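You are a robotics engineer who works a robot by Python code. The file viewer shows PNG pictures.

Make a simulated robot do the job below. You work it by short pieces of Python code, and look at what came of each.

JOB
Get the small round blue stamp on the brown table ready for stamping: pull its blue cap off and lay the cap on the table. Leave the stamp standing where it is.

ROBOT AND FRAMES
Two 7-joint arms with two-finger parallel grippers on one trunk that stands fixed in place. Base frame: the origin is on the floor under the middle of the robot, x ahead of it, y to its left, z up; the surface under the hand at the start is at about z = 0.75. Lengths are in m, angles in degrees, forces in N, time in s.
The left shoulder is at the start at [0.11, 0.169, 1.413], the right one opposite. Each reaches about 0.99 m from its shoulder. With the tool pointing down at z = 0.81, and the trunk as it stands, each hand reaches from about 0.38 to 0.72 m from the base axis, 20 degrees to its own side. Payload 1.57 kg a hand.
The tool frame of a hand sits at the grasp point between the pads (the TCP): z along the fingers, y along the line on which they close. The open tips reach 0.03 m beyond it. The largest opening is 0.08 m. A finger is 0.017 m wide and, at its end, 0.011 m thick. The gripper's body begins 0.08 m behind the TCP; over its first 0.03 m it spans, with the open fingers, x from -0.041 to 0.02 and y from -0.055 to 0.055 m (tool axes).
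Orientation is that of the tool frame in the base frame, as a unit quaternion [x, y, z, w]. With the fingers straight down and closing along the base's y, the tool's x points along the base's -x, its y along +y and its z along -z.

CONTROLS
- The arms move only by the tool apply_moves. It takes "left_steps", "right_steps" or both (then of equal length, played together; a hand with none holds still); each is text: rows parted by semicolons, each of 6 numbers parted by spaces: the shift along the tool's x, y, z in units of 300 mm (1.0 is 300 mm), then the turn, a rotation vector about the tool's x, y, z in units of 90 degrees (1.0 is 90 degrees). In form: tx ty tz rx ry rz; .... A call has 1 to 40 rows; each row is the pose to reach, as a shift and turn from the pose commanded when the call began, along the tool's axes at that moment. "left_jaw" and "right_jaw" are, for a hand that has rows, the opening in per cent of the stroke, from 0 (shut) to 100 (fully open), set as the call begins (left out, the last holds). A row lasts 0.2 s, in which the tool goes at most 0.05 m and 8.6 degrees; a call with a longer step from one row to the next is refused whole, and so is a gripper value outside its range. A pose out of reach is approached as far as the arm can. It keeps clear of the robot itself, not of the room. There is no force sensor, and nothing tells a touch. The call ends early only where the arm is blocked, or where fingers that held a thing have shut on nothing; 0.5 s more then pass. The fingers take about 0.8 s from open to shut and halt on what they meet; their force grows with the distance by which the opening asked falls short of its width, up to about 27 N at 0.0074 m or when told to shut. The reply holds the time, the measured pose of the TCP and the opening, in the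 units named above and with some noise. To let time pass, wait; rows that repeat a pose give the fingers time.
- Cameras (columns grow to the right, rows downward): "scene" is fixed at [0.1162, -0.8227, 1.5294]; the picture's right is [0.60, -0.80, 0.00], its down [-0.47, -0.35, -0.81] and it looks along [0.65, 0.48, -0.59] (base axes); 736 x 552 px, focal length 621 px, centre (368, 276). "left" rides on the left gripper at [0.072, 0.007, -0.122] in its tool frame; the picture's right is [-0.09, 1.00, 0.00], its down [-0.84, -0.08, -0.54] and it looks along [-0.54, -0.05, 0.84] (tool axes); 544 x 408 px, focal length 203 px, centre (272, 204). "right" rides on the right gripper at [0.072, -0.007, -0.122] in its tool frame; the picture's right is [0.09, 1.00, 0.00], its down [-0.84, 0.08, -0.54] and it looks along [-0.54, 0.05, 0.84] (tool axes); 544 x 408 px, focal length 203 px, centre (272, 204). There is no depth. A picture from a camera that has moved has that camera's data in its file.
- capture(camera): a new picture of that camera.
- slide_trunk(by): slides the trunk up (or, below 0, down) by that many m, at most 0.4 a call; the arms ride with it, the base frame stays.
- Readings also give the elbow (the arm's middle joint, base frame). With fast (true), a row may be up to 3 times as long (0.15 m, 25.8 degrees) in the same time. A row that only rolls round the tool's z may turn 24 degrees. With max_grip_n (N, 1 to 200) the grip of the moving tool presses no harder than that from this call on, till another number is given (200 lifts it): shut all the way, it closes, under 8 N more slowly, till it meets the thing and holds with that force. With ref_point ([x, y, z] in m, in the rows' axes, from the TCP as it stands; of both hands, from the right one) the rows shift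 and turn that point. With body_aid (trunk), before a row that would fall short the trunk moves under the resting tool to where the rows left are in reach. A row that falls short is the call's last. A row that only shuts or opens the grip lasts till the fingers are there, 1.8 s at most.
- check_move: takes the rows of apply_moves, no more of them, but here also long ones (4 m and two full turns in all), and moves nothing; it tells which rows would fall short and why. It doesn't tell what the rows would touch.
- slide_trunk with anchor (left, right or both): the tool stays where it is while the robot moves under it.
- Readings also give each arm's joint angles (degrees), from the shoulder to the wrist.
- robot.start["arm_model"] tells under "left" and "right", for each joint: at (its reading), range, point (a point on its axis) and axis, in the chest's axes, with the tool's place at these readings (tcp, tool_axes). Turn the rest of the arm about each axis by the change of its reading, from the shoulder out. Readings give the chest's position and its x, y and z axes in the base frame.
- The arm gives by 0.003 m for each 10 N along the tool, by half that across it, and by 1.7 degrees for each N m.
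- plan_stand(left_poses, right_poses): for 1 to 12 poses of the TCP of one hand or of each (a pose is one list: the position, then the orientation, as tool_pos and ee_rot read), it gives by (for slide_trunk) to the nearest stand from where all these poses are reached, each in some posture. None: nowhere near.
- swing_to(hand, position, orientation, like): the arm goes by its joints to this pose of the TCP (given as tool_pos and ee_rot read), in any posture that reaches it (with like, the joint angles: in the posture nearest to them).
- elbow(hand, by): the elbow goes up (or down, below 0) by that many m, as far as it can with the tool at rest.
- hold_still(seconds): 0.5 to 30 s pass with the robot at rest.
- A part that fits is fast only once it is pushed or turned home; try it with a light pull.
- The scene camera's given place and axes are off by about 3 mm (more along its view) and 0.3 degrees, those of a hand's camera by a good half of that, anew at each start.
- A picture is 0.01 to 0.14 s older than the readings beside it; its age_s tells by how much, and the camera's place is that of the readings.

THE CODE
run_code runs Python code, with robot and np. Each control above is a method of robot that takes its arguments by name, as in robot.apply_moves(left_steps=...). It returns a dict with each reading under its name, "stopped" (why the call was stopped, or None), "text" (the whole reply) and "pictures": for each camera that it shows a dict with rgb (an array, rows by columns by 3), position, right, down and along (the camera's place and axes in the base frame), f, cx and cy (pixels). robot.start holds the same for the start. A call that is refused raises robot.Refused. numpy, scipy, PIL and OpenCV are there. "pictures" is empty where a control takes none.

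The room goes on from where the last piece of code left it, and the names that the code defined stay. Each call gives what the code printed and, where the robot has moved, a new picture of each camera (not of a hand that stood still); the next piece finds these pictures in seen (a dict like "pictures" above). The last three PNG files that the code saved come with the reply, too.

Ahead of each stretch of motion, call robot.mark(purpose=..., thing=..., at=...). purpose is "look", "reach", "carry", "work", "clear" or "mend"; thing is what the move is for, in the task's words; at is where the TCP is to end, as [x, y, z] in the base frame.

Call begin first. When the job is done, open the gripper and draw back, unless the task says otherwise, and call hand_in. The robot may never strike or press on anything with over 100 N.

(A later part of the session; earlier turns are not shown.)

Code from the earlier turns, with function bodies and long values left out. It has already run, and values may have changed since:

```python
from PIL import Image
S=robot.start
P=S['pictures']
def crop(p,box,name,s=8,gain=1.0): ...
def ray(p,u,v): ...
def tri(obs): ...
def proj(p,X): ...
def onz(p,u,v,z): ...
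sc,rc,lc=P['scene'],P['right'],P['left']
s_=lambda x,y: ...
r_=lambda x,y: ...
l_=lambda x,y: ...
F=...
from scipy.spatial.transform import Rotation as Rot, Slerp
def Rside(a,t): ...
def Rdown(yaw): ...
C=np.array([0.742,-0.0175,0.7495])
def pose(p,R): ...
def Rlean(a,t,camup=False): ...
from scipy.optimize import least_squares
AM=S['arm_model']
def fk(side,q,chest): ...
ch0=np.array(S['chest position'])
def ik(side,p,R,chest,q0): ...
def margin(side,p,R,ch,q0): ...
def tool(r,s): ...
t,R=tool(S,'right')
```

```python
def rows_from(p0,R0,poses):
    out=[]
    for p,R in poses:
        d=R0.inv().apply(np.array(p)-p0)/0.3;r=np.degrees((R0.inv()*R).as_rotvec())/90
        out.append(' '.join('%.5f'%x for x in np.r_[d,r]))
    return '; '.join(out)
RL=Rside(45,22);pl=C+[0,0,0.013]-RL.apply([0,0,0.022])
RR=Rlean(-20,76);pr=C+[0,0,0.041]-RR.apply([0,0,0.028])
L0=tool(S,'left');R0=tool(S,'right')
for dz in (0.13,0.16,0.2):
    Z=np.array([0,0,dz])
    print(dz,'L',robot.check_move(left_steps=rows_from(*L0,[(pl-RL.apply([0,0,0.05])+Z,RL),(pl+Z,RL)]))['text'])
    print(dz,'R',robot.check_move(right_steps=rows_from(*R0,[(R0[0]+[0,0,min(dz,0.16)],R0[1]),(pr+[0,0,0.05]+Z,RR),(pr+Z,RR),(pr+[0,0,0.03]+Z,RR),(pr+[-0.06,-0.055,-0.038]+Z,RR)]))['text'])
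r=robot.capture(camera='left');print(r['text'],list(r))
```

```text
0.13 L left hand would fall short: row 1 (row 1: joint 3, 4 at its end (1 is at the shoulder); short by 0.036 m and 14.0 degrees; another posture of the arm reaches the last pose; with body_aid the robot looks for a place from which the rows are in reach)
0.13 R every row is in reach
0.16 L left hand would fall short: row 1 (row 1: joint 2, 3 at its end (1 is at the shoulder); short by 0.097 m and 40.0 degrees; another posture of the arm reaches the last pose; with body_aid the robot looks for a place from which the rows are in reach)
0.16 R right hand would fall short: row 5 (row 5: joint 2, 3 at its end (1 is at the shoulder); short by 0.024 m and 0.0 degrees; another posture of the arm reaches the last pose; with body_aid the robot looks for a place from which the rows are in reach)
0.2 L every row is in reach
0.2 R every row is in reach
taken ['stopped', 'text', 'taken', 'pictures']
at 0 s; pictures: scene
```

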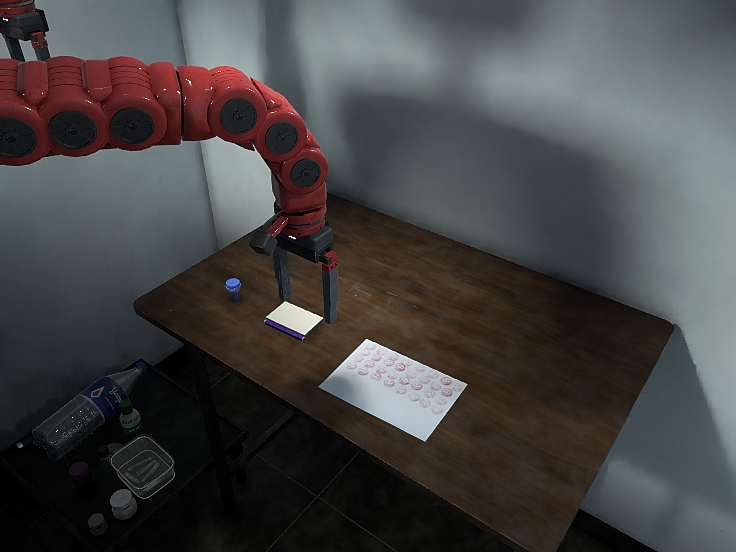

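```python
def ease(n):
    s=np.arange(1,n+1)/n
    # trapezoid-like profile
    tt=np.linspace(0,1,1001);v=np.minimum(1,np.minimum(tt,1-tt)/0.2+0.15);c=np.cumsum(v);c=(c-c[0])/(c[-1]-c[0])
    return np.interp(s,tt,c)
def line(A,B,n):
    sl=Slerp([0,1],Rot.concatenate([A[1],B[1]]))
    return [(A[0]+(B[0]-A[0])*s,sl(min(1,s))) for s in ease(n)]
def maxstep(A,ps):
    ps=[A]+ps
    return max(np.linalg.norm(b[0]-a[0]) for a,b in zip(ps,ps[1:])),max(np.degrees((a[1].inv()*b[1]).magnitude()) for a,b in zip(ps,ps[1:]))
Z=np.array([0,0,0.2])
for a in (45,50,55):
    RLa=Rside(a,22);pla=C+[0,0,0.013]-RLa.apply([0,0,0.022])
    pre=(pla-RLa.apply([0,0,0.04])+[0,0,0.01]+Z,RLa)
    pL=line(L0,pre,22);print(a,maxstep(L0,pL))
    print(robot.check_move(left_steps=rows_from(*L0,pL+[(pla+Z,RLa),(pla+Z-RLa.apply([0,0,0.06]),RLa),(pla+Z-RLa.apply([0,0,0.09])+[0,0.02,0.04],RLa)]))['text'])
for h in ([0.70,-0.06,0.90],[0.70,-0.08,0.89],[0.68,-0.08,0.89],[0.71,-0.04,0.89]):
    pR=line(R0,(np.array(h),RR),22)
    print(h,robot.check_move(right_steps=rows_from(*R0,pR))['text'])
    print('   ',robot.check_move(right_steps=rows_from(*R0,pR+[(h+Z,RR),(pr+Z+[0,0,0.02],RR),(pr+Z,RR),(pr+Z+[0,0,0.03],RR),(pr+Z+[-0.05,-0.055,0.02],RR),(pr+Z+[-0.05,-0.055,-0.038],RR)]))['text'])
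```

```text
45 (np.float64(0.01800603899582047), np.float64(7.596816542986797))
every row is in reach
50 (np.float64(0.01788896414037165), np.float64(7.3827984414716274))
left hand would fall short: row 17, 18, 19, 20, 21, 22, 24, 25 (row 17: joint 2, 3 at its end (1 is at the shoulder); short by 0.016 m and 7.0 degrees; another posture of the arm reaches the last pose; with body_aid the robot looks for a place from which the rows are in reach)
55 (np.float64(0.017793395852101684), np.float64(7.17032428543772))
left hand would fall short: row 21, 22, 24, 25 (row 21: joint 2, 3, 4 at its end (1 is at the shoulder); short by 0.008 m and 4.0 degrees; another posture of the arm reaches the last pose; with body_aid the robot looks for a place from which the rows are in reach)
[0.7, -0.06, 0.9] every row is in reach
    every row is in reach
[0.7, -0.08, 0.89] every row is in reach
    every row is in reach
[0.68, -0.08, 0.89] every row is in reach
    right hand would fall short: row 23 (row 23: joint 3, 6 at its end (1 is at the shoulder); short by 0.028 m and 0.0 degrees; another posture of the arm reaches the last pose; with body_aid the robot looks for a place from which the rows are in reach)
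[0.71, -0.04, 0.89] every row is in reach
    every row is in reach
at 0 s; pictures: scene
```

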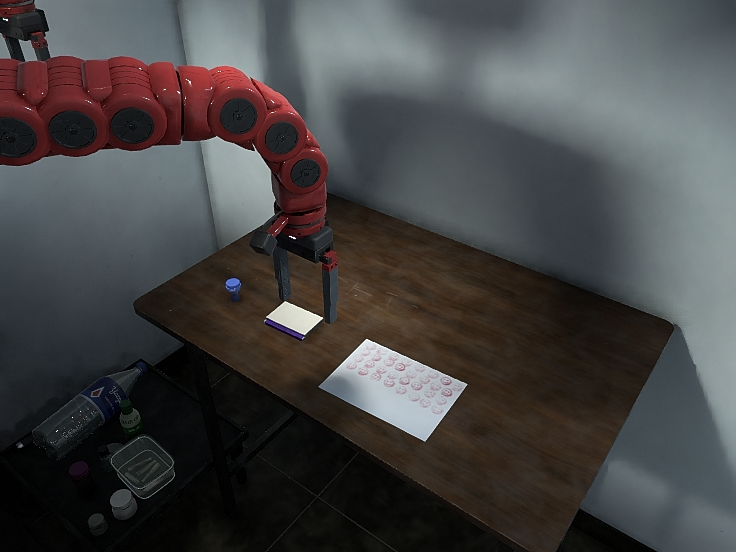

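```python
def jpath(side,A,qA,B,ch,n,qguess):
    qB,e,_=ik(side,B[0],B[1],ch,qguess)
    a=fk(side,qA,ch);b=fk(side,qB,ch);out=[]
    for s in ease(n):
        p,R,_=fk(side,np.array(qA)*(1-s)+qB*s,ch)
        dp=(A[0]-a[0])*(1-s)+(B[0]-b[0])*s
        dr=(A[1]*a[1].inv()).as_rotvec()*(1-s)+(B[1]*b[1].inv()).as_rotvec()*s
        out.append((p+dp,Rot.from_rotvec(dr)*R))
    return out,qB,e
for a in (40,45,50,55):
    RLa=Rside(a,22);pla=C+[0,0,0.013]-RLa.apply([0,0,0.022])
    pre=(pla-RLa.apply([0,0,0.04])+[0,0,0.005]+Z,RLa)
    pL,qB,e=jpath('left',L0,S['left_joint angles'],pre,ch0,22,np.array([49,17,-25,-3,74,-9,55.]));print(a,maxstep(L0,pL),qB,e)
    print(np.round([p for p,_ in pL[3::4]],3).tolist())
    tail=[(pla+Z,RLa),(pla+Z-RLa.apply([0,0,0.06]),RLa),(pla+Z-RLa.apply([0,0,0.09])+[0,0.02,0.04],RLa)]
    print(robot.check_move(left_steps=rows_from(*L0,pL+tail))['text'])
    print(' line:',robot.check_move(left_steps=rows_from(*L0,line(L0,pre,22)+tail))['text'])
for h in ([0.72,-0.13,0.88],[0.715,-0.125,0.87]):
    pR=line(R0,(np.array(h),RR),22)
    print(h,robot.check_move(right_steps=rows_from(*R0,pR+[(h+Z,RR),(pr+Z+[0,0,0.02],RR),(pr+Z,RR),(pr+Z+[0,0,0.03],RR),(pr+Z+[-0.05,-0.055,0.02],RR),(pr+Z+[-0.05,-0.055,-0.038],RR)]))['text'])
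```

```text
40 (np.float64(0.031061456664857445), np.float64(9.426916630120292)) [ 65.  12. -31.  -5.  75.  -5.  39.] 0.0
[[0.654, 0.257, 1.102], [0.673, 0.155, 1.06], [0.694, 0.082, 1.054], [0.711, 0.047, 1.041], [0.704, 0.025, 1.001]]
every row is in reach
 line: every row is in reach
45 (np.float64(0.02896655980697464), np.float64(9.124021726360743)) [ 60.  16. -29.  -6.  75.  -8.  47.] 0.0
[[0.654, 0.26, 1.108], [0.671, 0.164, 1.067], [0.69, 0.09, 1.056], [0.707, 0.049, 1.041], [0.706, 0.028, 1.002]]
every row is in reach
 line: every row is in reach
50 (np.float64(0.027448508175649422), np.float64(8.885814885168902)) [ 56.  18. -27.  -6.  74. -11.  52.] 0.0
[[0.653, 0.263, 1.112], [0.669, 0.171, 1.07], [0.686, 0.098, 1.056], [0.704, 0.054, 1.039], [0.707, 0.031, 1.002]]
every row is in reach
 line: left hand would fall short: row 17, 18, 19, 20, 21, 22, 24, 25 (row 17: joint 2, 3 at its end (1 is at the shoulder); short by 0.009 m and 4.0 degrees; another posture of the arm reaches the last pose; with body_aid the robot looks for a place from which the rows are in reach)
55 (np.float64(0.025740038494325507), np.float64(8.632159808682287)) [ 51.  20. -24.  -5.  71. -14.  58.] 0.0
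[[0.653, 0.265, 1.117], [0.67, 0.179, 1.076], [0.685, 0.107, 1.057], [0.702, 0.059, 1.038], [0.71, 0.034, 1.001]]
every row is in reach
 line: left hand would fall short: row 22, 24, 25 (row 22: joint 2, 3, 4 at its end (1 is at the shoulder); short by 0.005 m and 2.0 degrees; another posture of the arm reaches the last pose; with body_aid the robot looks for a place from which the rows are in reach)
[0.72, -0.13, 0.88] every row is in reach
[0.715, -0.125, 0.87] every row is in reach
at 0 s; pictures: scene
```

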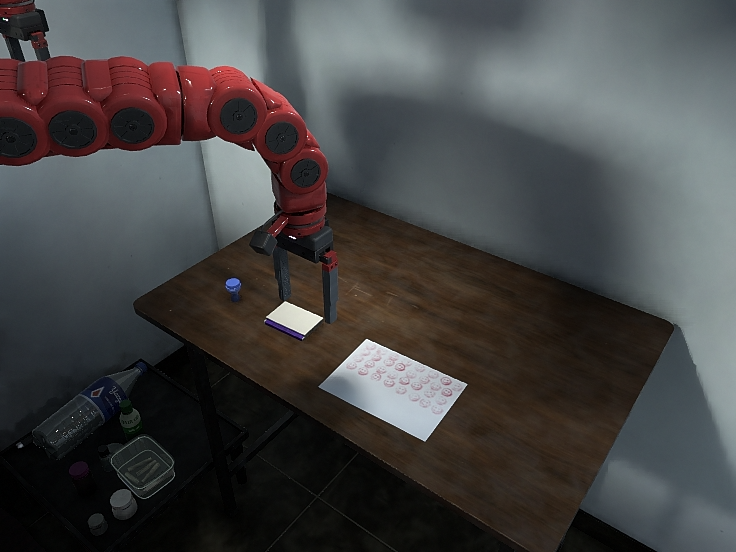

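```python
RL=Rside(45,22);pl=C+[0,0,0.013]-RL.apply([0,0,0.022])
preL=(pl-RL.apply([0,0,0.045])+[0,0,0.005]+Z,RL)
pL,qB,e=jpath('left',L0,S['left_joint angles'],preL,ch0,25,np.array([49,17,-25,-3,74,-9,55.]))
hovR=(np.array([0.72,-0.135,0.87]),RR)
pR=line(R0,hovR,25)
print(maxstep(L0,pL))
ck=robot.check_move(left_steps=rows_from(*L0,pL),right_steps=rows_from(*R0,pR))['text'];print(ck)
if ck.startswith('every'):
    robot.mark(purpose='reach',thing='small round blue stamp',at=[float(x) for x in preL[0]])
    r1=robot.apply_moves(left_steps=rows_from(*L0,pL),right_steps=rows_from(*R0,pR),left_jaw=55,right_jaw=55)
    print(r1['text']);print(preL[0],RL.as_quat(),RR.as_quat())
```

```text
(np.float64(0.026120475002826313), np.float64(8.016254733764354))
every row is in reach
t: 6.3
left_tool_pos: [0.6976, 0.0253, 0.9944]
left_ee_rot: [0.765, -0.317, 0.518, 0.214]
left_gripper_width: 0.044
left_joint angles: [31.3, 4.9, -29.0, 23.2, 7.2, -28.7, 109.0]
left_elbow: [0.353, 0.1152, 1.0549]
right_tool_pos: [0.7174, -0.1339, 0.873]
right_ee_rot: [-0.173, 0.977, 0.022, 0.12]
right_gripper_width: 0.0442
right_joint angles: [-33.4, 31.9, 23.2, -8.4, 4.8, -16.2, -36.2]
right_elbow: [0.5007, -0.1323, 1.2281]
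left joints allow a turn about the tool's z of: [310.0, -70.0]
right joints allow a turn about the tool's z of: [210.0, -160.0]
trunk travel left (down, up): [-0.727, 0.163]
chest position: [0.0051, -0.0002, 1.3276]
chest axes: [[1.0, 0.0, -0.003], [0.0, 1.0, -0.0001], [0.003, 0.0001, 1.0]]
[0.69807359 0.02642641 0.99259864] [ 0.76593084 -0.31725894  0.51662688  0.21399386] [ 0.17235383 -0.97746715 -0.02116239 -0.12001787]
at 6 s; pictures: scene, right, left
```

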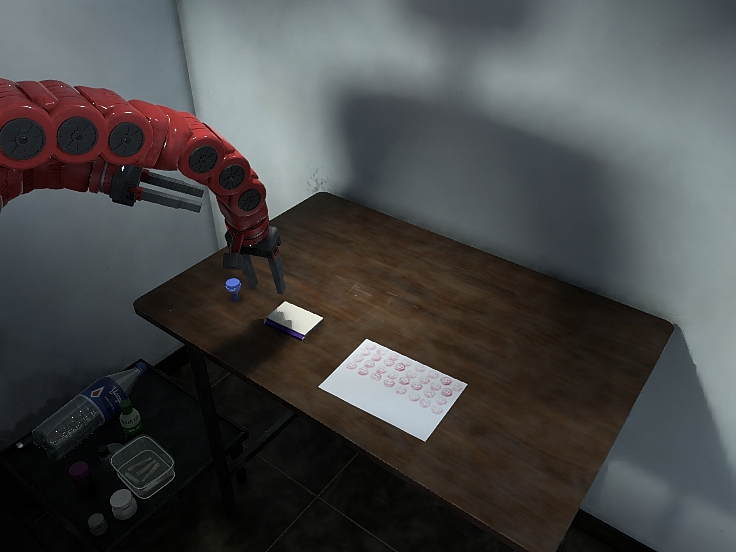

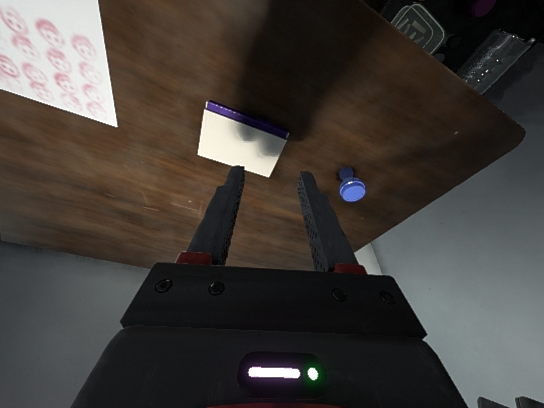

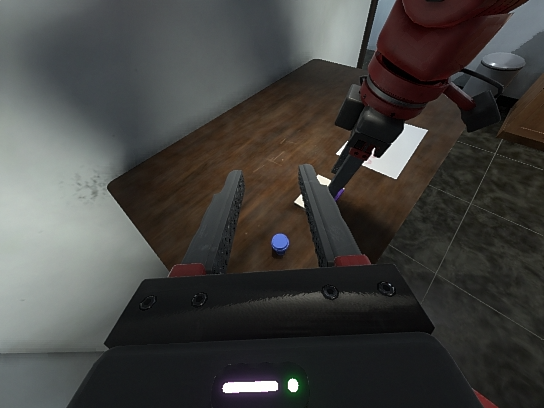

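```python
P1=dict(seen)
print('bottle cap',tri([(sc,141,367),(lc,310,117)]));print('green cap',tri([(sc,126,402),(rc,456,108)]))
cmdL=preL;cmdR=hovR
print(robot.check_move(left_steps=rows_from(*cmdL,[(pl+Z,RL),(pl+Z-RL.apply([0,0,0.06]),RL)]))['text'])
print(robot.check_move(right_steps=rows_from(*cmdR,[(hovR[0]+Z,RR),(pr+Z+[0,0,0.02],RR),(pr+Z,RR),(pr+Z+[0,0,0.03],RR),(pr+Z+[-0.05,-0.055,0.02],RR),(pr+Z+[-0.05,-0.055,-0.038],RR)]))['text'])
print(np.round(fk('left',r1['left_joint angles'],ch0)[2],3))
crop(P1['right'],(325,160,375,210),'a.png',18,1.5)
crop(P1['left'],(255,220,305,270),'b.png',18,1.5)
crop(P1['left'],(290,0,544,220),'c.png',4,2)
```

```text
bottle cap (array([0.75837407, 0.48086913, 0.25935053]), [array([-0.95,  0.41]), array([-0.21,  0.63])])
green cap (array([0.60490998, 0.28621476, 0.37274717]), [array([1.23, 0.87]), array([ 1.55, -0.1 ])])
every row is in reach
every row is in reach
[[0.111 0.169 1.413]
 [0.188 0.216 1.266]
 [0.226 0.207 1.162]
 [0.375 0.072 1.052]
 [0.421 0.102 1.068]
 [0.565 0.096 1.062]
 [0.604 0.057 1.04 ]]
at 6 s; pictures: scene, a.png, b.png, c.png
```

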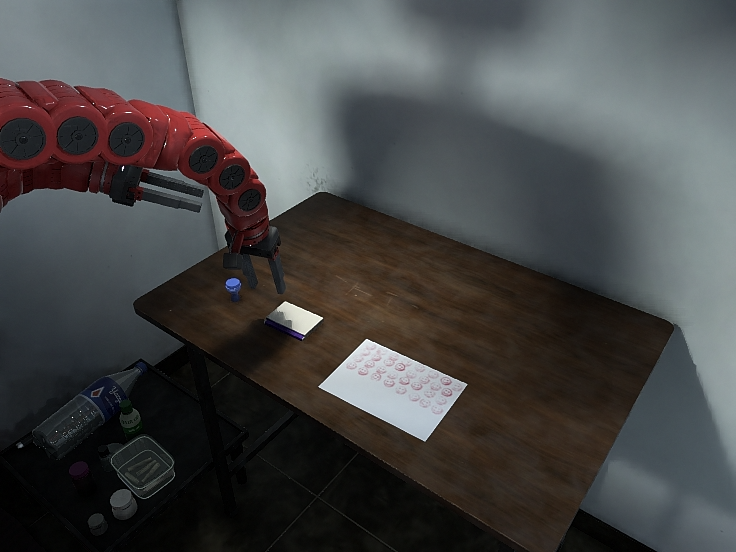

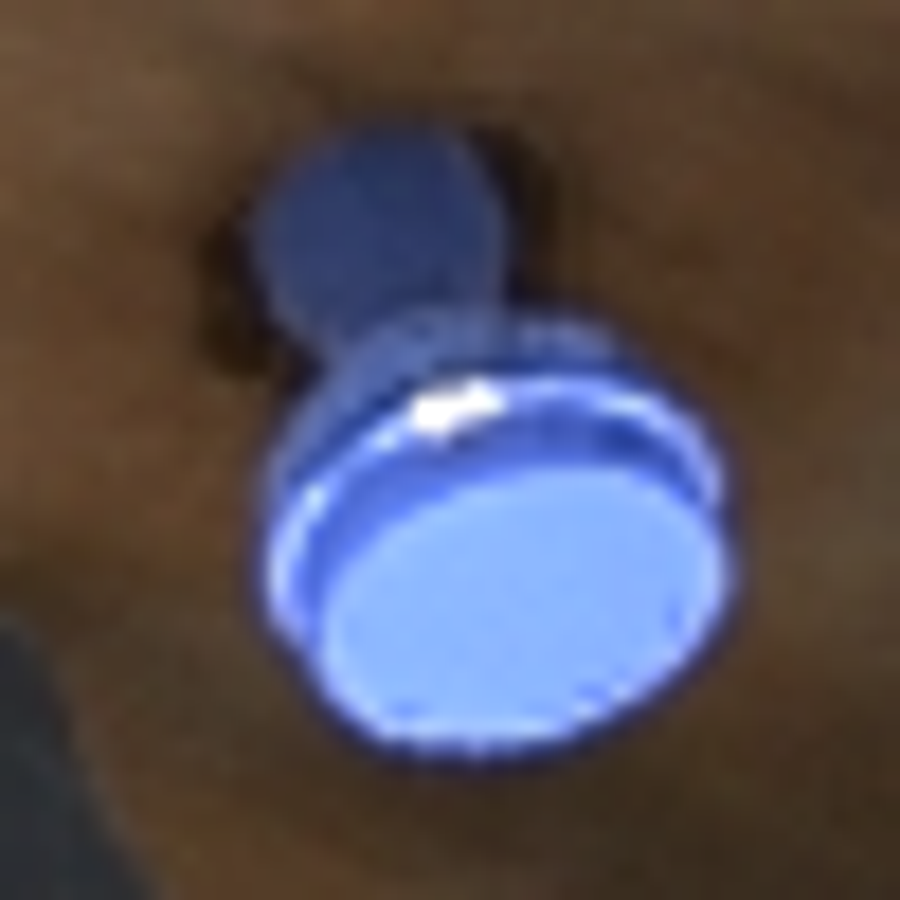

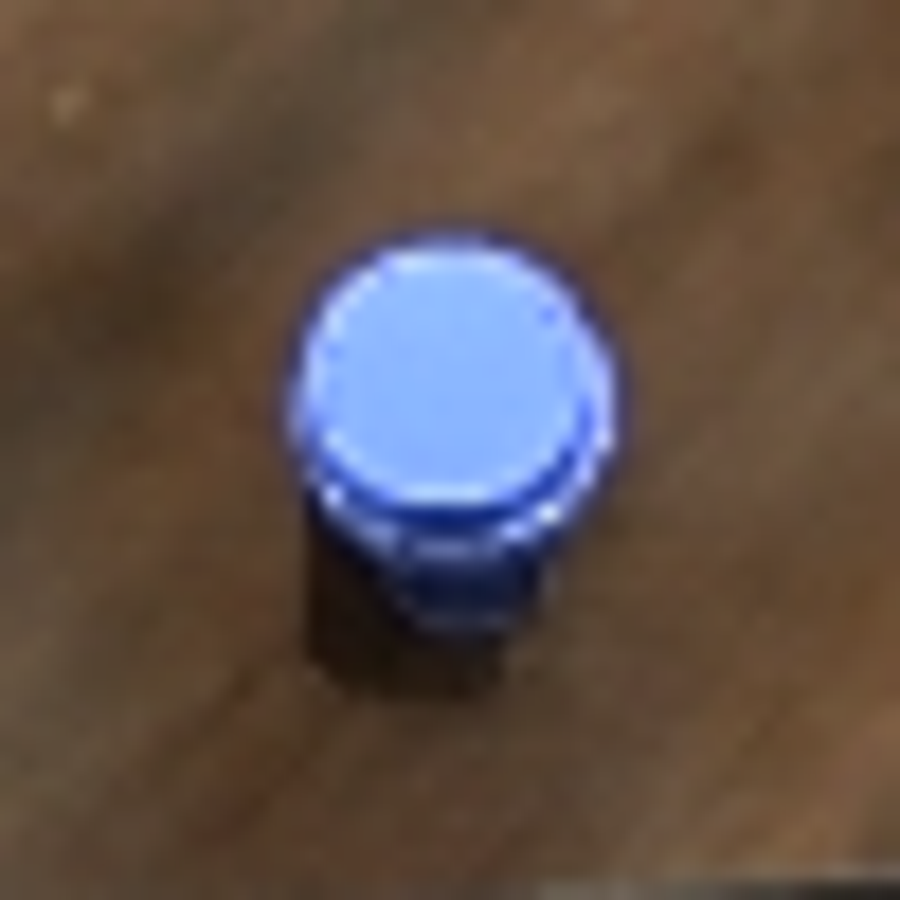

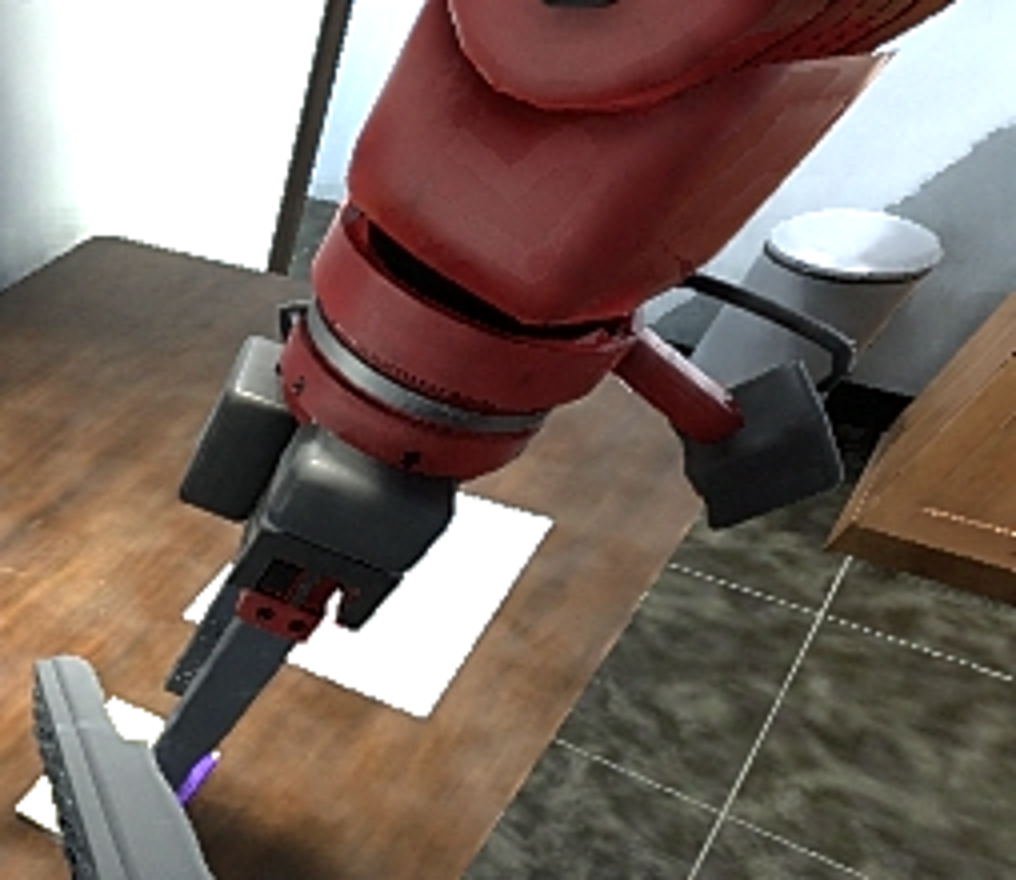

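```python
print('top',tri([(P1['right'],325+523/18,160+607/18),(P1['left'],255+447/18,220+375/18),(rc,397+497/14,172+497/14),(lc,120+377/14,136+443/14)]))
robot.mark(purpose='reach',thing='small round blue stamp',at=[float(x) for x in preL[0]-Z])
r2=robot.slide_trunk(by=-0.2,anchor='right');print(r2['text'])
```

```text
top (array([ 0.7414654 , -0.01592307,  0.79142123]), [array([ 0.26, -0.92]), array([ 1.06, -0.37]), array([0.39, 1.01]), array([0.72, 0.07])])
t: 9.9
left_tool_pos: [0.6984, 0.0251, 0.7956]
left_ee_rot: [0.765, -0.317, 0.518, 0.214]
left_gripper_width: 0.044
left_joint angles: [31.2, 5.0, -28.8, 23.2, 7.6, -28.6, 109.3]
left_elbow: [0.3528, 0.115, 0.854]
right_tool_pos: [0.7183, -0.1331, 0.8742]
right_ee_rot: [-0.173, 0.977, 0.021, 0.121]
right_gripper_width: 0.0442
right_joint angles: [-52.1, 37.6, 33.9, -0.7, -12.7, -28.0, -36.4]
right_elbow: [0.467, -0.1073, 1.1385]
trunk travel left (down, up): [-0.527, 0.363]
chest position: [0.0036, -0.0009, 1.1278]
chest axes: [[1.0, 0.0, -0.003], [0.0, 1.0, -0.0002], [0.003, 0.0002, 1.0]]
at 10 s; pictures: scene, left
```

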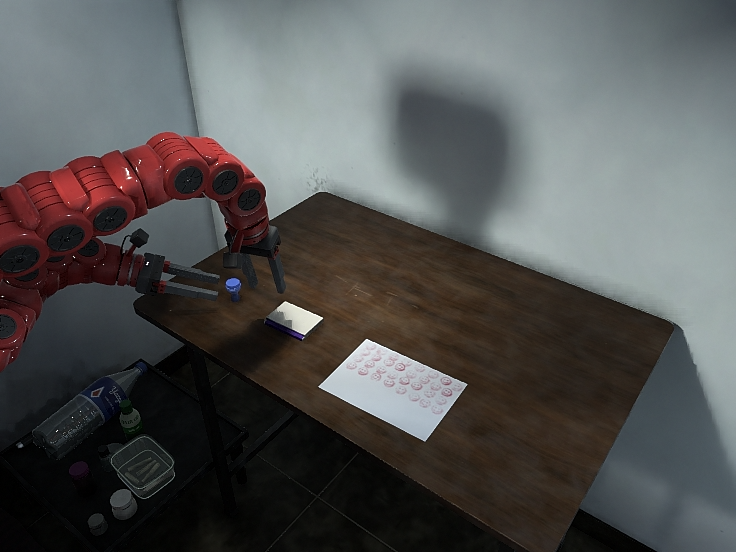

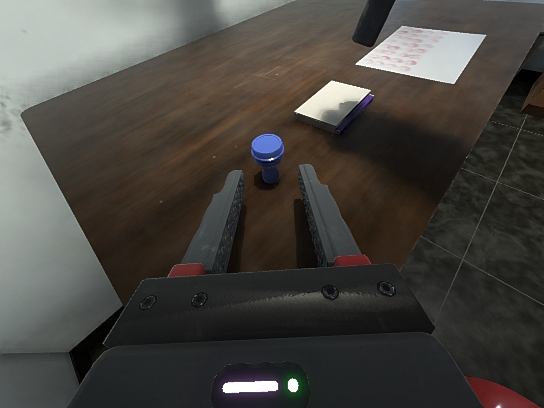

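```python
def avg(cam,n=8):
    ps=[robot.capture(camera=cam)['pictures'][cam] for _ in range(n)]
    p=dict(ps[0]);p['rgb']=np.mean([q['rgb'] for q in ps],0)
    for k in ('position','right','down','along'): p[k]=np.mean([q[k] for q in ps],0)
    p['sd']=np.std([q['position'] for q in ps],0)
    return p
P2={c:avg(c) for c in ('left','right','scene')}
for c in ('left','right'):
    t,R=tool(r2,c);print(c,P2[c]['position'],P2[c]['sd'],R.inv().apply(P2[c]['position']-t),R.inv().apply(P2[c]['along']),R.inv().apply(P2[c]['right']))
crop(P2['left'],(238,128,298,192),'a.png',16,2)
crop(P2['right'],(325,160,375,210),'b.png',18,1.8)
crop(P2['left'],(130,20,500,230),'c.png',4,1.8)
```

```text
left [0.632  0.0823 0.9091] [0.00000000e+00 0.00000000e+00 2.22044605e-16] [ 0.0728929   0.00635877 -0.12332575] [-0.5414372  -0.05101014  0.83920818] [-9.48588466e-02  9.95538658e-01 -6.77659692e-04]
right [ 0.6276 -0.1759  0.9743] [0.00000000e+00 2.77555756e-17 1.11022302e-16] [ 0.07246293 -0.00914678 -0.12142405] [-0.5411173   0.05124959  0.83931713] [ 9.34750945e-02  9.95572534e-01 -4.32101567e-04]
at 10 s; pictures: a.png, b.png, c.png
```

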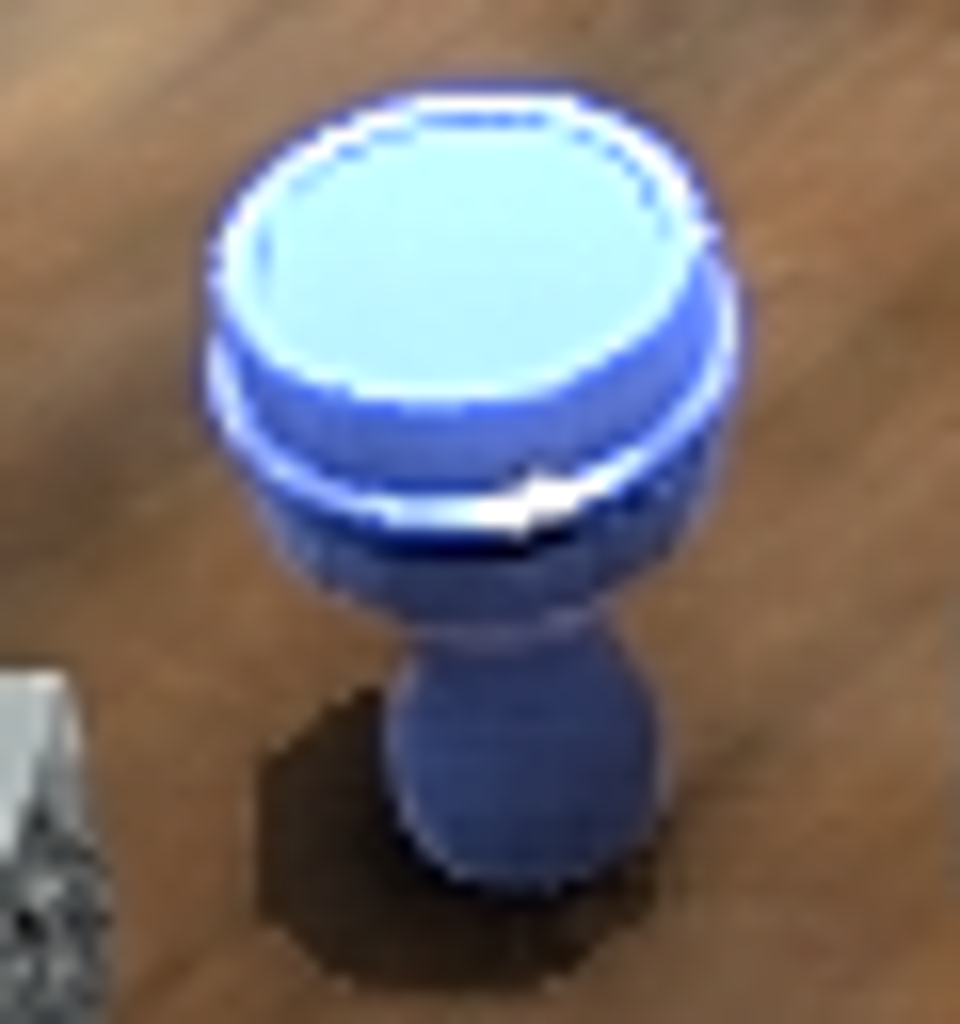

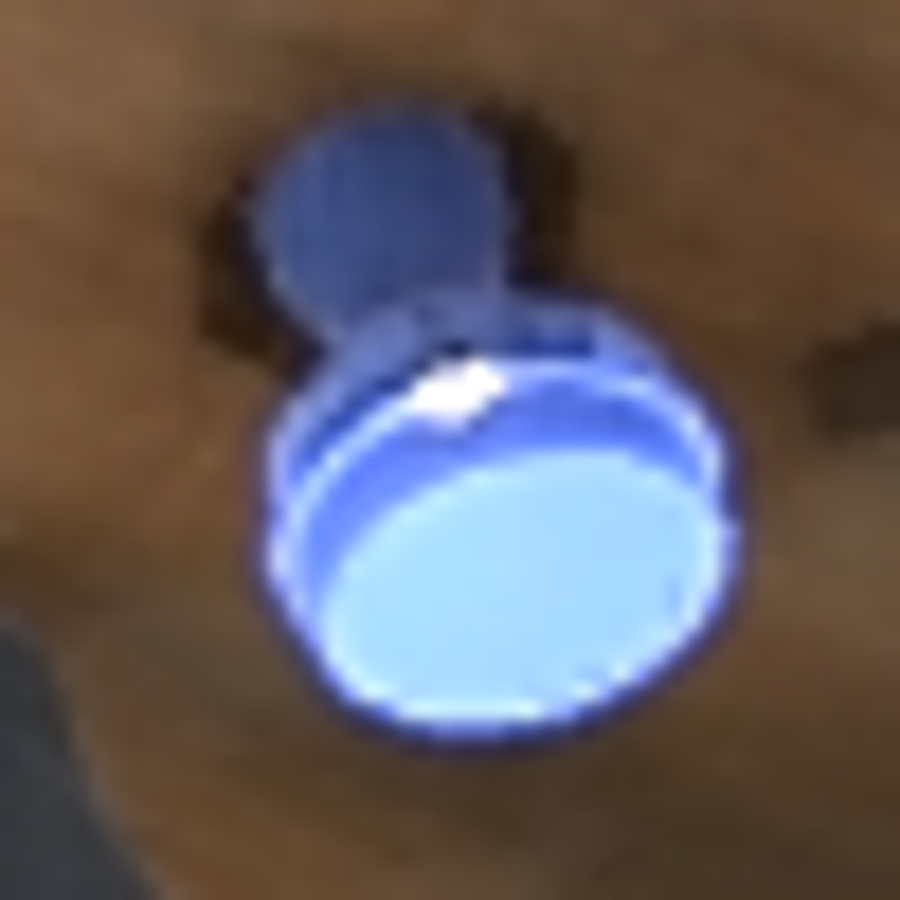

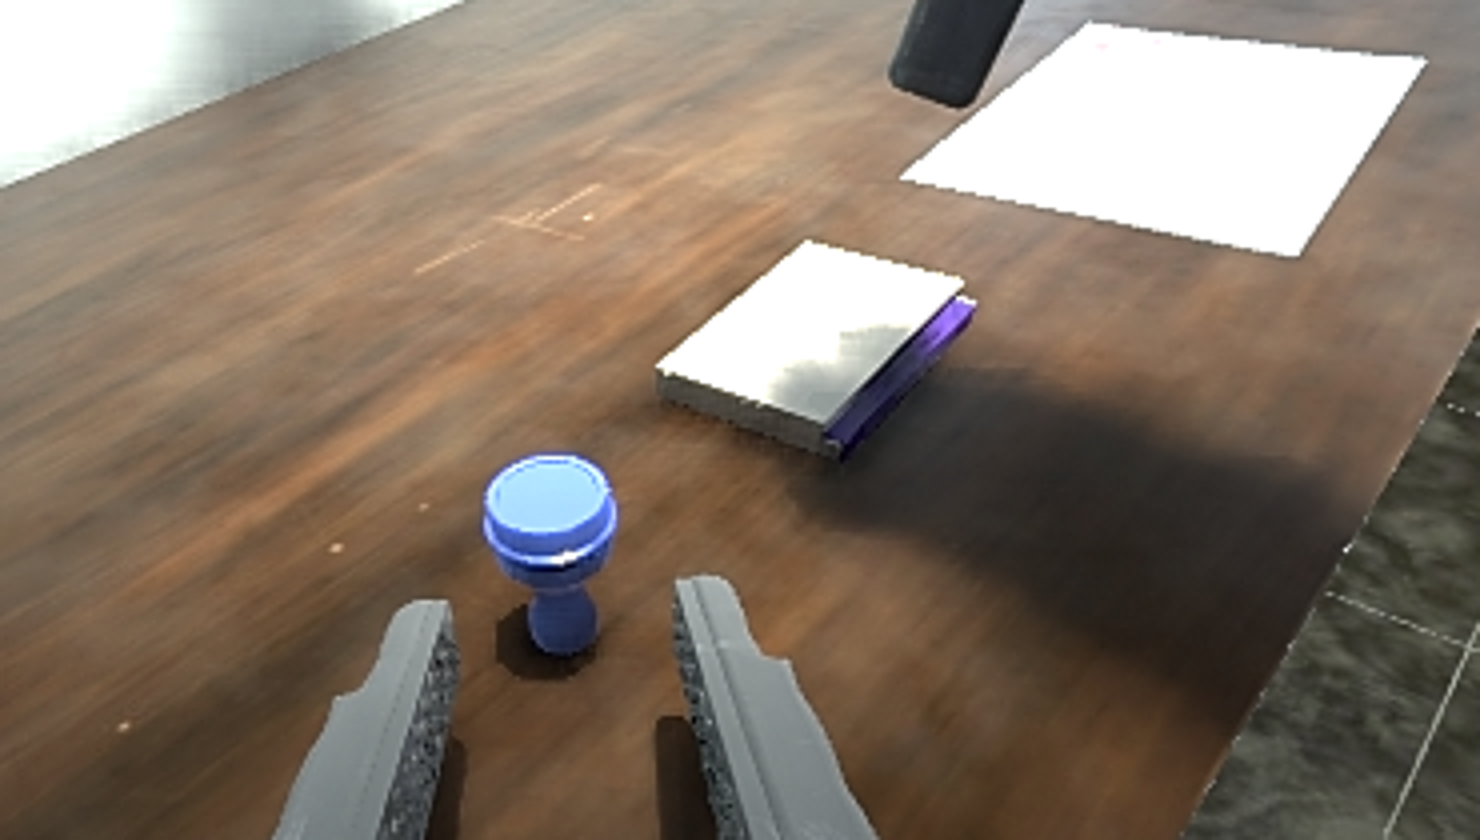

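```python
import cv2
from scipy import ndimage as ndi
views=[('scene',P2['scene']),('right',rc),('left',lc),('right',P1['right']),('left',P1['left']),('right',P2['right']),('left',P2['left'])]
# nominal mounts
def camR(p):
    M=np.c_[p['right'],p['down'],p['along']];return Rot.from_matrix(M)
MR={};MP={}
for s in ('left','right'):
    L=[(S,P[s]),(r1,P1[s]),(r2,P2[s])]
    MR[s]=Rot.concatenate([tool(r,s)[1].inv()*camR(p) for r,p in L]).mean()
    print(s,np.round(MR[s].as_matrix().T,4),[np.round(tool(r,s)[1].inv().apply(p['position']-tool(r,s)[0]),4) for r,p in L])
    MP[s]=np.array([0.072,0.007 if s=='left' else -0.007,-0.122])
def tcp_from(s,p):
    R=camR(p)*MR[s].inv();return p['position']-R.apply(MP[s]),R
print(tcp_from('left',P2['left'])[0],tcp_from('right',P2['right'])[0])
def speck(p,X,rad=4):
    u,v=proj(p,X);g=p['rgb'].astype(float).mean(2)
    if not(8<u<g.shape[1]-8 and 8<v<g.shape[0]-8):return None
    i,j=int(v),int(u);w=g[i-7:i+8,j-7:j+8];w=w-ndi.median_filter(w,7)
    m=np.zeros_like(w);m[7-rad:8+rad,7-rad:8+rad]=1
    a,b=np.unravel_index(np.argmax(ndi.gaussian_filter(w,.7)*m),w.shape)
    ww=np.clip(w[a-2:a+3,b-2:b+3]-0.25*w[a,b],0,None);c=ndi.center_of_mass(ww)
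    return j-7+b-2+c[1]+.5,i-7+a-2+c[0]+.5,w[a,b],u,v
X0={k:tri(o)[0] for k,o in F.items()}
for k in ('speckN','speck1','speck2','speck3','speck4'):
    for i,(s,p) in enumerate(views):
        r=speck(p,X0[k])
        if r: print(k,i,s,np.round(r[:3],1),np.round([r[0]-r[3],r[1]-r[4]],1))
crop(P2['right'],(90,80,480,260),'a.png',4,1.3)
```

```text
left [[-0.0938  0.9956  0.    ]
 [-0.8354 -0.0787 -0.544 ]
 [-0.5416 -0.0511  0.8391]] [array([ 0.0706,  0.0065, -0.1225]), array([ 0.0733,  0.0059, -0.1229]), array([ 0.0729,  0.0064, -0.1233])]
right [[ 0.0936  0.9956 -0.    ]
 [-0.8362  0.0786 -0.5427]
 [-0.5403  0.0508  0.8399]] [array([ 0.073 , -0.0072, -0.1217]), array([ 0.0711, -0.0087, -0.1214]), array([ 0.0725, -0.0091, -0.1214])]
[0.6982161  0.02616714 0.79693258] [ 0.71881843 -0.13513458  0.87363035]
speckN 0 scene [170.5 310.5  55.8] [ 1.2 -1.9]
speckN 1 right [488.8 147.7  47.3] [-1.1 -1.5]
speckN 2 left [169.8 119.5  55.7] [ 0.4 -0.7]
speckN 3 right [456.3 132.7  56. ] [-1.6  0.6]
speckN 4 left [302.7 331.6   6.3] [4.3 3.4]
speckN 5 right [456.5 131.9  30.2] [-0.7  0.7]
speckN 6 left [307.4 307.9   4.4] [ 3.9 -0.4]
speck1 0 scene [231.6 270.1   6.8] [ 4.3 -0.2]
speck1 1 right [443.5 225.2  16. ] [-0.5 -1.5]
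speck1 2 left [196.5 180.8  17. ] [ 0.2 -0.3]
speck1 3 right [362.3 218.5  25. ] [-0.2 -0.1]
speck1 4 left [220.6 268.3   6.7] [-0.5  4.9]
speck1 5 right [362.4 217.5  27.2] [0.4 0.1]
speck1 6 left [161.  201.6  48.5] [-4.3  0.8]
speck2 0 scene [257.6 277.   10.3] [ 2.1 -3.8]
speck2 1 right [408.  225.8  19.3] [ 0.  -1.7]
speck2 2 left [172.  185.8  17. ] [ 0.6 -0.2]
speck2 3 right [317.5 207.4   4.3] [-5.  -1.1]
speck2 4 left [246.2 233.5  38.7] [-1.8  1.6]
speck2 5 right [317.6 207.6   2.3] [-4.5  0.3]
speck2 6 left [214.1 157.   44.4] [-3.3  0.5]
speck3 0 scene [263.9 285.5  18.1] [ 1.  -1.6]
speck3 1 right [396.6 222.5  20.7] [-0.1 -1.6]
speck3 2 left [161.5 184.5  21. ] [ 0.3 -0.3]
speck3 3 right [309.1 204.6  16. ] [-1.  4.]
speck3 4 left [258.8 225.8  13.7] [-1.5  1.4]
speck3 5 right [306.5 197.3   9.9] [-3.4 -2. ]
speck3 6 left [235.9 146.7  25.2] [-2.5  0.4]
speck4 0 scene [356.  295.5  58.7] [ 1.1 -1.3]
speck4 1 right [308.9 247.3  39. ] [ 0.3 -1.5]
speck4 2 left [119.6 213.8  11.3] [-0.9 -0.1]
speck4 3 right [189.9 201.5  66.3] [ 0.5 -0.1]
speck4 4 left [282.6 159.8  52.7] [-0.2  0.3]
speck4 5 right [190.6 200.4  61.2] [1.2 0.1]
speck4 6 left [276.9  74.4  56. ] [-0.5 -0.7]
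at 10 s; pictures: a.png
```

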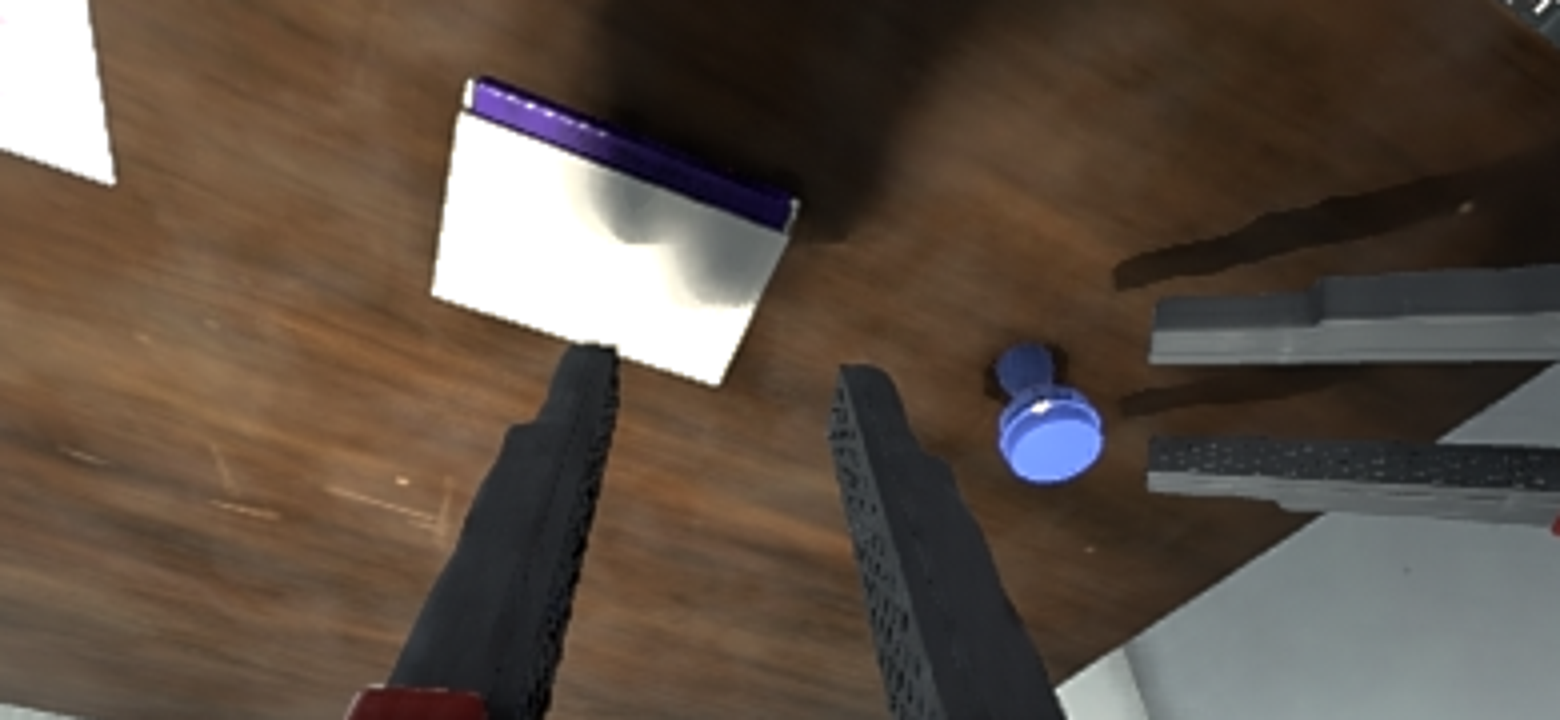

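```python
OB=[] # name, view, u, v, sigma
def add(k,i,u,v,s=0.5): OB.append((k,i,u,v,s))
for k,o in F.items():
    if k.startswith('speck'):continue
    for p,u,v in o: add(k,0 if p is sc else 1 if p is rc else 2,u,v,0.7)
good={'speckN':[0,1,2,3,5],'speck1':[1,2,3,5,6],'speck2':[1,2,4,6],'speck3':[0,1,2,4,6],'speck4':[0,1,3,4,5,6]}
for k,ii in good.items():
    for i in ii:
        r=speck(views[i][1],X0[k]);add(k,i,r[0],r[1],0.3)
add('speck1',0,*F['speck1'][0][1:],0.4);add('speck2',0,*F['speck2'][0][1:],0.4)
for k,(x,y) in {'paperFL':(115,184),'padFL':(719,386),'padFR':(431,294),'padNL':(789,233)}.items(): add(k,5,90+x/4,80+y/4,0.7)
for k,(x,y) in {'paperFL':(899,179),'paperNL':(1300,257),'paperNR':(1428,58),'paperFR':(1088,22),'padFL':(656,369),'padFR':(807,240),'padNL':(827,426)}.items(): add(k,6,130+x/4,20+y/4,0.7)
add('top',0,203+418/14,260+310/14,.4);add('top',1,397+497/14,172+497/14,.4);add('top',2,120+377/14,136+443/14,.4)
add('top',3,325+523/18,160+609/18,.4);add('top',4,255+447/18,220+375/18,.4);add('top',5,325+525/18,160+592/18,.4);add('top',6,238+462/16,128+241/16,.4)
# finger tip inner top corners: (view, view giving the hand's pose, tool point, u, v)
FT=[(1,1,[.0085,-.04,.03],170+362/7,150+105/7),(1,1,[.0085,.04,.03],170+1063/7,150+162/7),
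    (2,2,[.0085,-.04,.03],170+355/7,150+154/7),(2,2,[.0085,.04,.03],170+1059/7,150+91/7),
    (1,1,[-.0085,-.04,.03],170+368/7,150+232/7),(1,1,[-.0085,.04,.03],170+1032/7,150+288/7),
    (2,2,[-.0085,-.04,.03],170+385/7,150+277/7),(2,2,[-.0085,.04,.03],170+1052/7,150+222/7),
    (5,5,[.0085,-.0221,.03],90+615/4,80+346/4),(5,5,[.0085,.0221,.03],90+840/4,80+365/4),
    (6,6,[.0085,-.022,.03],130+448/4,20+600/4),(6,6,[.0085,.022,.03],130+675/4,20+580/4),
    (5,6,[.0085,.022,.03],90+1149/4,80+364/4),(5,6,[.0085,-.022,.03],90+1147/4,80+470/4),(5,6,[-.0085,-.022,.03],90+1150/4,80+436/4)]
names=sorted({o[0] for o in OB});X0['top']=np.array([0.7415,-0.016,0.792])
def corr(p,e):
    R=camR(p);q=dict(p);q['position']=p['position']+R.apply(e[:3]);M=(R*Rot.from_rotvec(e[3:6])).as_matrix()
    q['right'],q['down'],q['along']=M.T;q['f']=p['f']*(1+e[6]);q['k']=e[7];return q
def pj(p,X):
    d=np.array(X)-p['position'];z=d@p['along'];x=(d@p['right'])/z;y=(d@p['down'])/z;s=1+p.get('k',0)*(x*x+y*y)
    return np.array([p['cx']+p['f']*x*s,p['cy']+p['f']*y*s])
def bundle(sf=1e-5,sk=1e-5,sv=1e-5,verbose=True):
    names=sorted({o[0] for o in OB})
    def un(x):
        E=dict(zip(('scene','left','right'),x[:24].reshape(3,8)));V=x[24:24+3*len(views)].reshape(-1,3)
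        return E,V,dict(zip(names,x[24+3*len(views):-1].reshape(-1,3))),x[-1]
    def f(x):
        E,V,X,zt=un(x);cv=[corr(p,E[s]) for s,p in views];r=[]
        for c,v in zip(cv,V): c['position']=c['position']+v
        for k,i,u,v,s in OB: r+=list((pj(cv[i],X[k])-[u,v])/s)
        for i,j,tp,u,v in FT:
            t,R=TC[j];r+=list((pj(cv[i],t+V[j]+R.apply(tp))-[u,v])/0.8)
        for k in names:
            if k.startswith(('speck','paper')): r.append((X[k][2]-zt)/0.0003)
        for s in E:
            m=1 if s=='scene' else 0.6;r+=list(E[s]/np.r_[[0.003*m]*3,[0.0052*m]*3,sf,sk])
        r+=list(V.ravel()/sv)
        return np.array(r)
    TC={j:tcp_from(*views[j]) for j in range(len(views)) if views[j][0]!='scene'}
    x0=np.r_[np.zeros(24+3*len(views)),np.ravel([X0[k] for k in names]),0.749]
    r=least_squares(f,x0,x_scale=1e-3,loss='soft_l1');E,V,X,zt=un(r.x)
    if verbose:
        print('cost',round(r.cost,1),len(r.fun),'table',round(zt,4),{k:np.round(X[k],4) for k in X if k.startswith('top')})
        for s in E: print(s,np.round(E[s][:3]*1000,1),np.round(np.degrees(E[s][3:6]),2),np.round(E[s][6:],4))
        print('V',np.round(V*1000,1).tolist())
        n=2*len(OB);print('FT',np.round(r.fun[n:n+2*len(FT)]*0.8,1))
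    return E,V,X,zt
B1=bundle();B2=bundle(0.01,0.02);B3=bundle(sv=0.001)
```

```text
cost 31.9 212 table 0.75 {'top': array([ 0.7407, -0.0139,  0.795 ])}
scene [-3.8  1.6  0.9] [ 0.01 -0.1  -0.09] [0. 0.]
left [0.4 0.6 1.3] [0.06 0.04 0.04] [-0.  0.]
right [ 0.4 -1.1 -2.8] [-0.43  0.27  0.22] [ 0. -0.]
V [[-0.0, 0.0, -0.0], [0.0, -0.0, 0.0], [0.0, -0.0, 0.0], [-0.0, 0.0, 0.0], [0.0, -0.0, 0.0], [0.0, -0.0, -0.0], [-0.0, 0.0, -0.0]]
FT [ 0.3 -0.8 -1.9 -0.7 -0.1 -0.7 -0.4 -0.7  0.3 -0.1 -1.8 -0.7  0.2  0.2
 -0.2  0.   0.6 -0.4 -1.5 -0.6  0.7 -0.7 -0.9 -0.6  0.7  1.1  0.3  0.7
  0.8 -0.5]
cost 31.5 212 table 0.7501 {'top': array([ 0.7407, -0.014 ,  0.795 ])}
scene [-3.2  1.7 -0.3] [ 0.01 -0.14 -0.09] [0.0025 0.0017]
left [0.4 0.5 1.4] [0.06 0.04 0.03] [-0.0007  0.0008]
right [ 0.3 -1.2 -3. ] [-0.45  0.31  0.21] [ 0.0014 -0.0001]
V [[-0.0, 0.0, -0.0], [0.0, -0.0, 0.0], [0.0, -0.0, 0.0], [-0.0, 0.0, 0.0], [-0.0, -0.0, 0.0], [0.0, -0.0, -0.0], [-0.0, 0.0, -0.0]]
FT [ 0.2 -0.8 -1.9 -0.6 -0.2 -0.7 -0.4 -0.6  0.2 -0.1 -1.8 -0.7  0.2  0.2
 -0.2  0.1  0.6 -0.4 -1.5 -0.6  0.7 -0.7 -0.9 -0.6  0.7  1.1  0.4  0.7
  0.8 -0.5]
cost 20.4 212 table 0.7485 {'top': array([ 0.7408, -0.0142,  0.7937])}
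scene [-2.6  1.6  0.3] [-0.04 -0.12 -0.09] [0. 0.]
left [0.2 0.4 1.1] [0.07 0.07 0.05] [0. 0.]
right [ 0.1 -0.6 -1.4] [-0.08  0.25  0.14] [-0. -0.]
V [[-0.2, 0.1, -0.1], [1.3, 0.1, 1.3], [0.2, -0.0, -0.3], [-0.5, 0.6, 0.7], [-0.3, -0.3, -0.6], [-0.2, -0.2, 0.5], [0.2, -0.3, -2.1]]
FT [ 0.5 -0.6 -1.  -0.2  0.  -0.4 -0.4 -0.3  0.4  0.3 -1.  -0.1  0.4  0.4
 -0.1  0.3  1.  -0.1 -0.7 -0.2  0.9 -0.4 -0.8 -0.3  0.6  0.6  0.3  0.3
  0.7 -0.8]
at 10 s; pictures: none, as the robot has not moved
```

```python
from PIL import ImageDraw
E=bundle(sv=0.0003)[0]
def cc(s,p): return corr(p,E[s])
cl,cr=cc('left',P2['left']),cc('right',P2['right'])
top=tri([(cl,238+462/16,128+241/16),(cr,325+525/18,160+592/18)]);print(top)
ax=top[0].copy()
def fitc(obs,z0,r0):
    def f(x):
        return [ (np.linalg.norm((onz(p,u,v,x[0])-ax)[:2])-x[1])*1000 for p,u,v in obs]
    r=least_squares(f,[z0,r0],x_scale=1e-3);return np.round(r.x,4),np.round(r.fun,1)
A=lambda x,y:(cl,238+x/16,128+y/16);B=lambda x,y:(cr,325+x/18,160+y/18)
print('cap top',fitc([A(212,265),A(712,230),A(450,403),A(480,86),A(300,372),A(620,358),A(310,130),A(640,120),B(322,630),B(730,545),B(590,448),B(470,730)],.795,.014))
print('cap foot',fitc([A(240,370),A(470,494),A(714,325),A(330,470),A(640,445),B(303,560),B(550,378),B(690,450)],.788,.014))
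print('flange',fitc([A(206,360),A(742,320),A(470,535),A(300,495),A(660,465),B(268,560),B(722,455),B(540,357)],.787,.016))
print('head low',fitc([A(275,555),A(490,642),A(700,520),A(370,615),A(620,598),B(300,400),B(480,288),B(620,315),B(380,315)],.777,.014))
print('knob',fitc([A(386,755),A(668,745),A(525,890),A(430,852),A(620,855),B(255,215),B(400,103),B(505,190),B(300,140)],.755,.009))
def overlay(p,box,name,s,circles=(),lines=(),gain=1.8):
    a=np.clip(p['rgb'].astype(float)*gain,0,255).astype(np.uint8)
    im=Image.fromarray(a).crop(box); im=im.resize((im.width*s,im.height*s),Image.BICUBIC);d=ImageDraw.Draw(im)
    T=lambda X:tuple((pj(p,X)-box[:2])*s)
    for c,r,col in circles:
        d.line([T(np.array(c)+[r*np.cos(a),r*np.sin(a),0]) for a in np.linspace(0,2*np.pi,60)],fill=col,width=1)
    for pts,col in lines: d.line([T(x) for x in pts],fill=col,width=1)
    im.save(name)
prof=[(0.795,.0135,'red'),(0.788,.0135,'red'),(0.7875,.015,'yellow'),(0.777,.0135,'lime'),(0.755,.009,'cyan'),(0.750,.007,'white'),(0.765,.0068,'orange')]
cs=[((ax[0],ax[1],z),r,c) for z,r,c in prof]
overlay(cl,(238,128,298,192),'a.png',16,cs);overlay(cr,(325,160,375,210),'b.png',18,cs);overlay(cc('scene',P2['scene']),(213,270,253,310),'c.png',22,cs)
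```

```text
cost 27.6 212 table 0.7496 {'top': array([ 0.7406, -0.014 ,  0.7947])}
scene [-3.7  1.7  0.7] [-0.01 -0.1  -0.07] [0. 0.]
left [0.3 0.5 1. ] [0.04 0.06 0.06] [-0.  0.]
right [ 0.3 -0.9 -2.7] [-0.32  0.28  0.22] [-0. -0.]
V [[-0.0, 0.0, -0.0], [0.4, -0.0, 0.1], [0.0, -0.0, 0.0], [-0.2, 0.5, 0.1], [-0.1, -0.2, 0.0], [0.0, -0.1, 0.0], [-0.1, 0.0, -0.6]]
FT [ 0.4 -0.7 -1.7 -0.5 -0.1 -0.6 -0.5 -0.5  0.4  0.  -1.6 -0.6  0.3  0.3
 -0.3  0.1  0.8 -0.3 -1.3 -0.5  0.8 -0.5 -0.9 -0.5  0.8  0.9  0.5  0.5
  0.9 -0.6]
(array([ 0.740486  , -0.01407045,  0.79531159]), [array([0.37, 0.37]), array([-0.1 ,  0.35])])
cap top (array([0.7958, 0.0134]), array([ 0.6, -0.1, -0.3,  0.1, -0.3, -0.1,  0.6, -0.1, -0. , -0.1,  0.7,
       -0.9]))
cap foot (array([0.7892, 0.0133]), array([ 0.2, -0.6, -0.2, -0.4, -0.1, -0. ,  1.2, -0.1]))
flange (array([0.7886, 0.0151]), array([ 0.5, -0.5,  0.1, -0.3, -0.6,  0.4, -0.2,  0.7]))
head low (array([0.7788, 0.0133]), array([ 0.6,  0. , -0.8, -0.5, -0.7, -0.4,  0.5,  0.3,  0.9]))
knob (array([0.7531, 0.0094]), array([ 1. , -0.6, -0. , -0.4, -0.8, -0.1,  0.6, -0.4,  0.7]))
at 10 s; pictures: a.png, b.png, c.png
```

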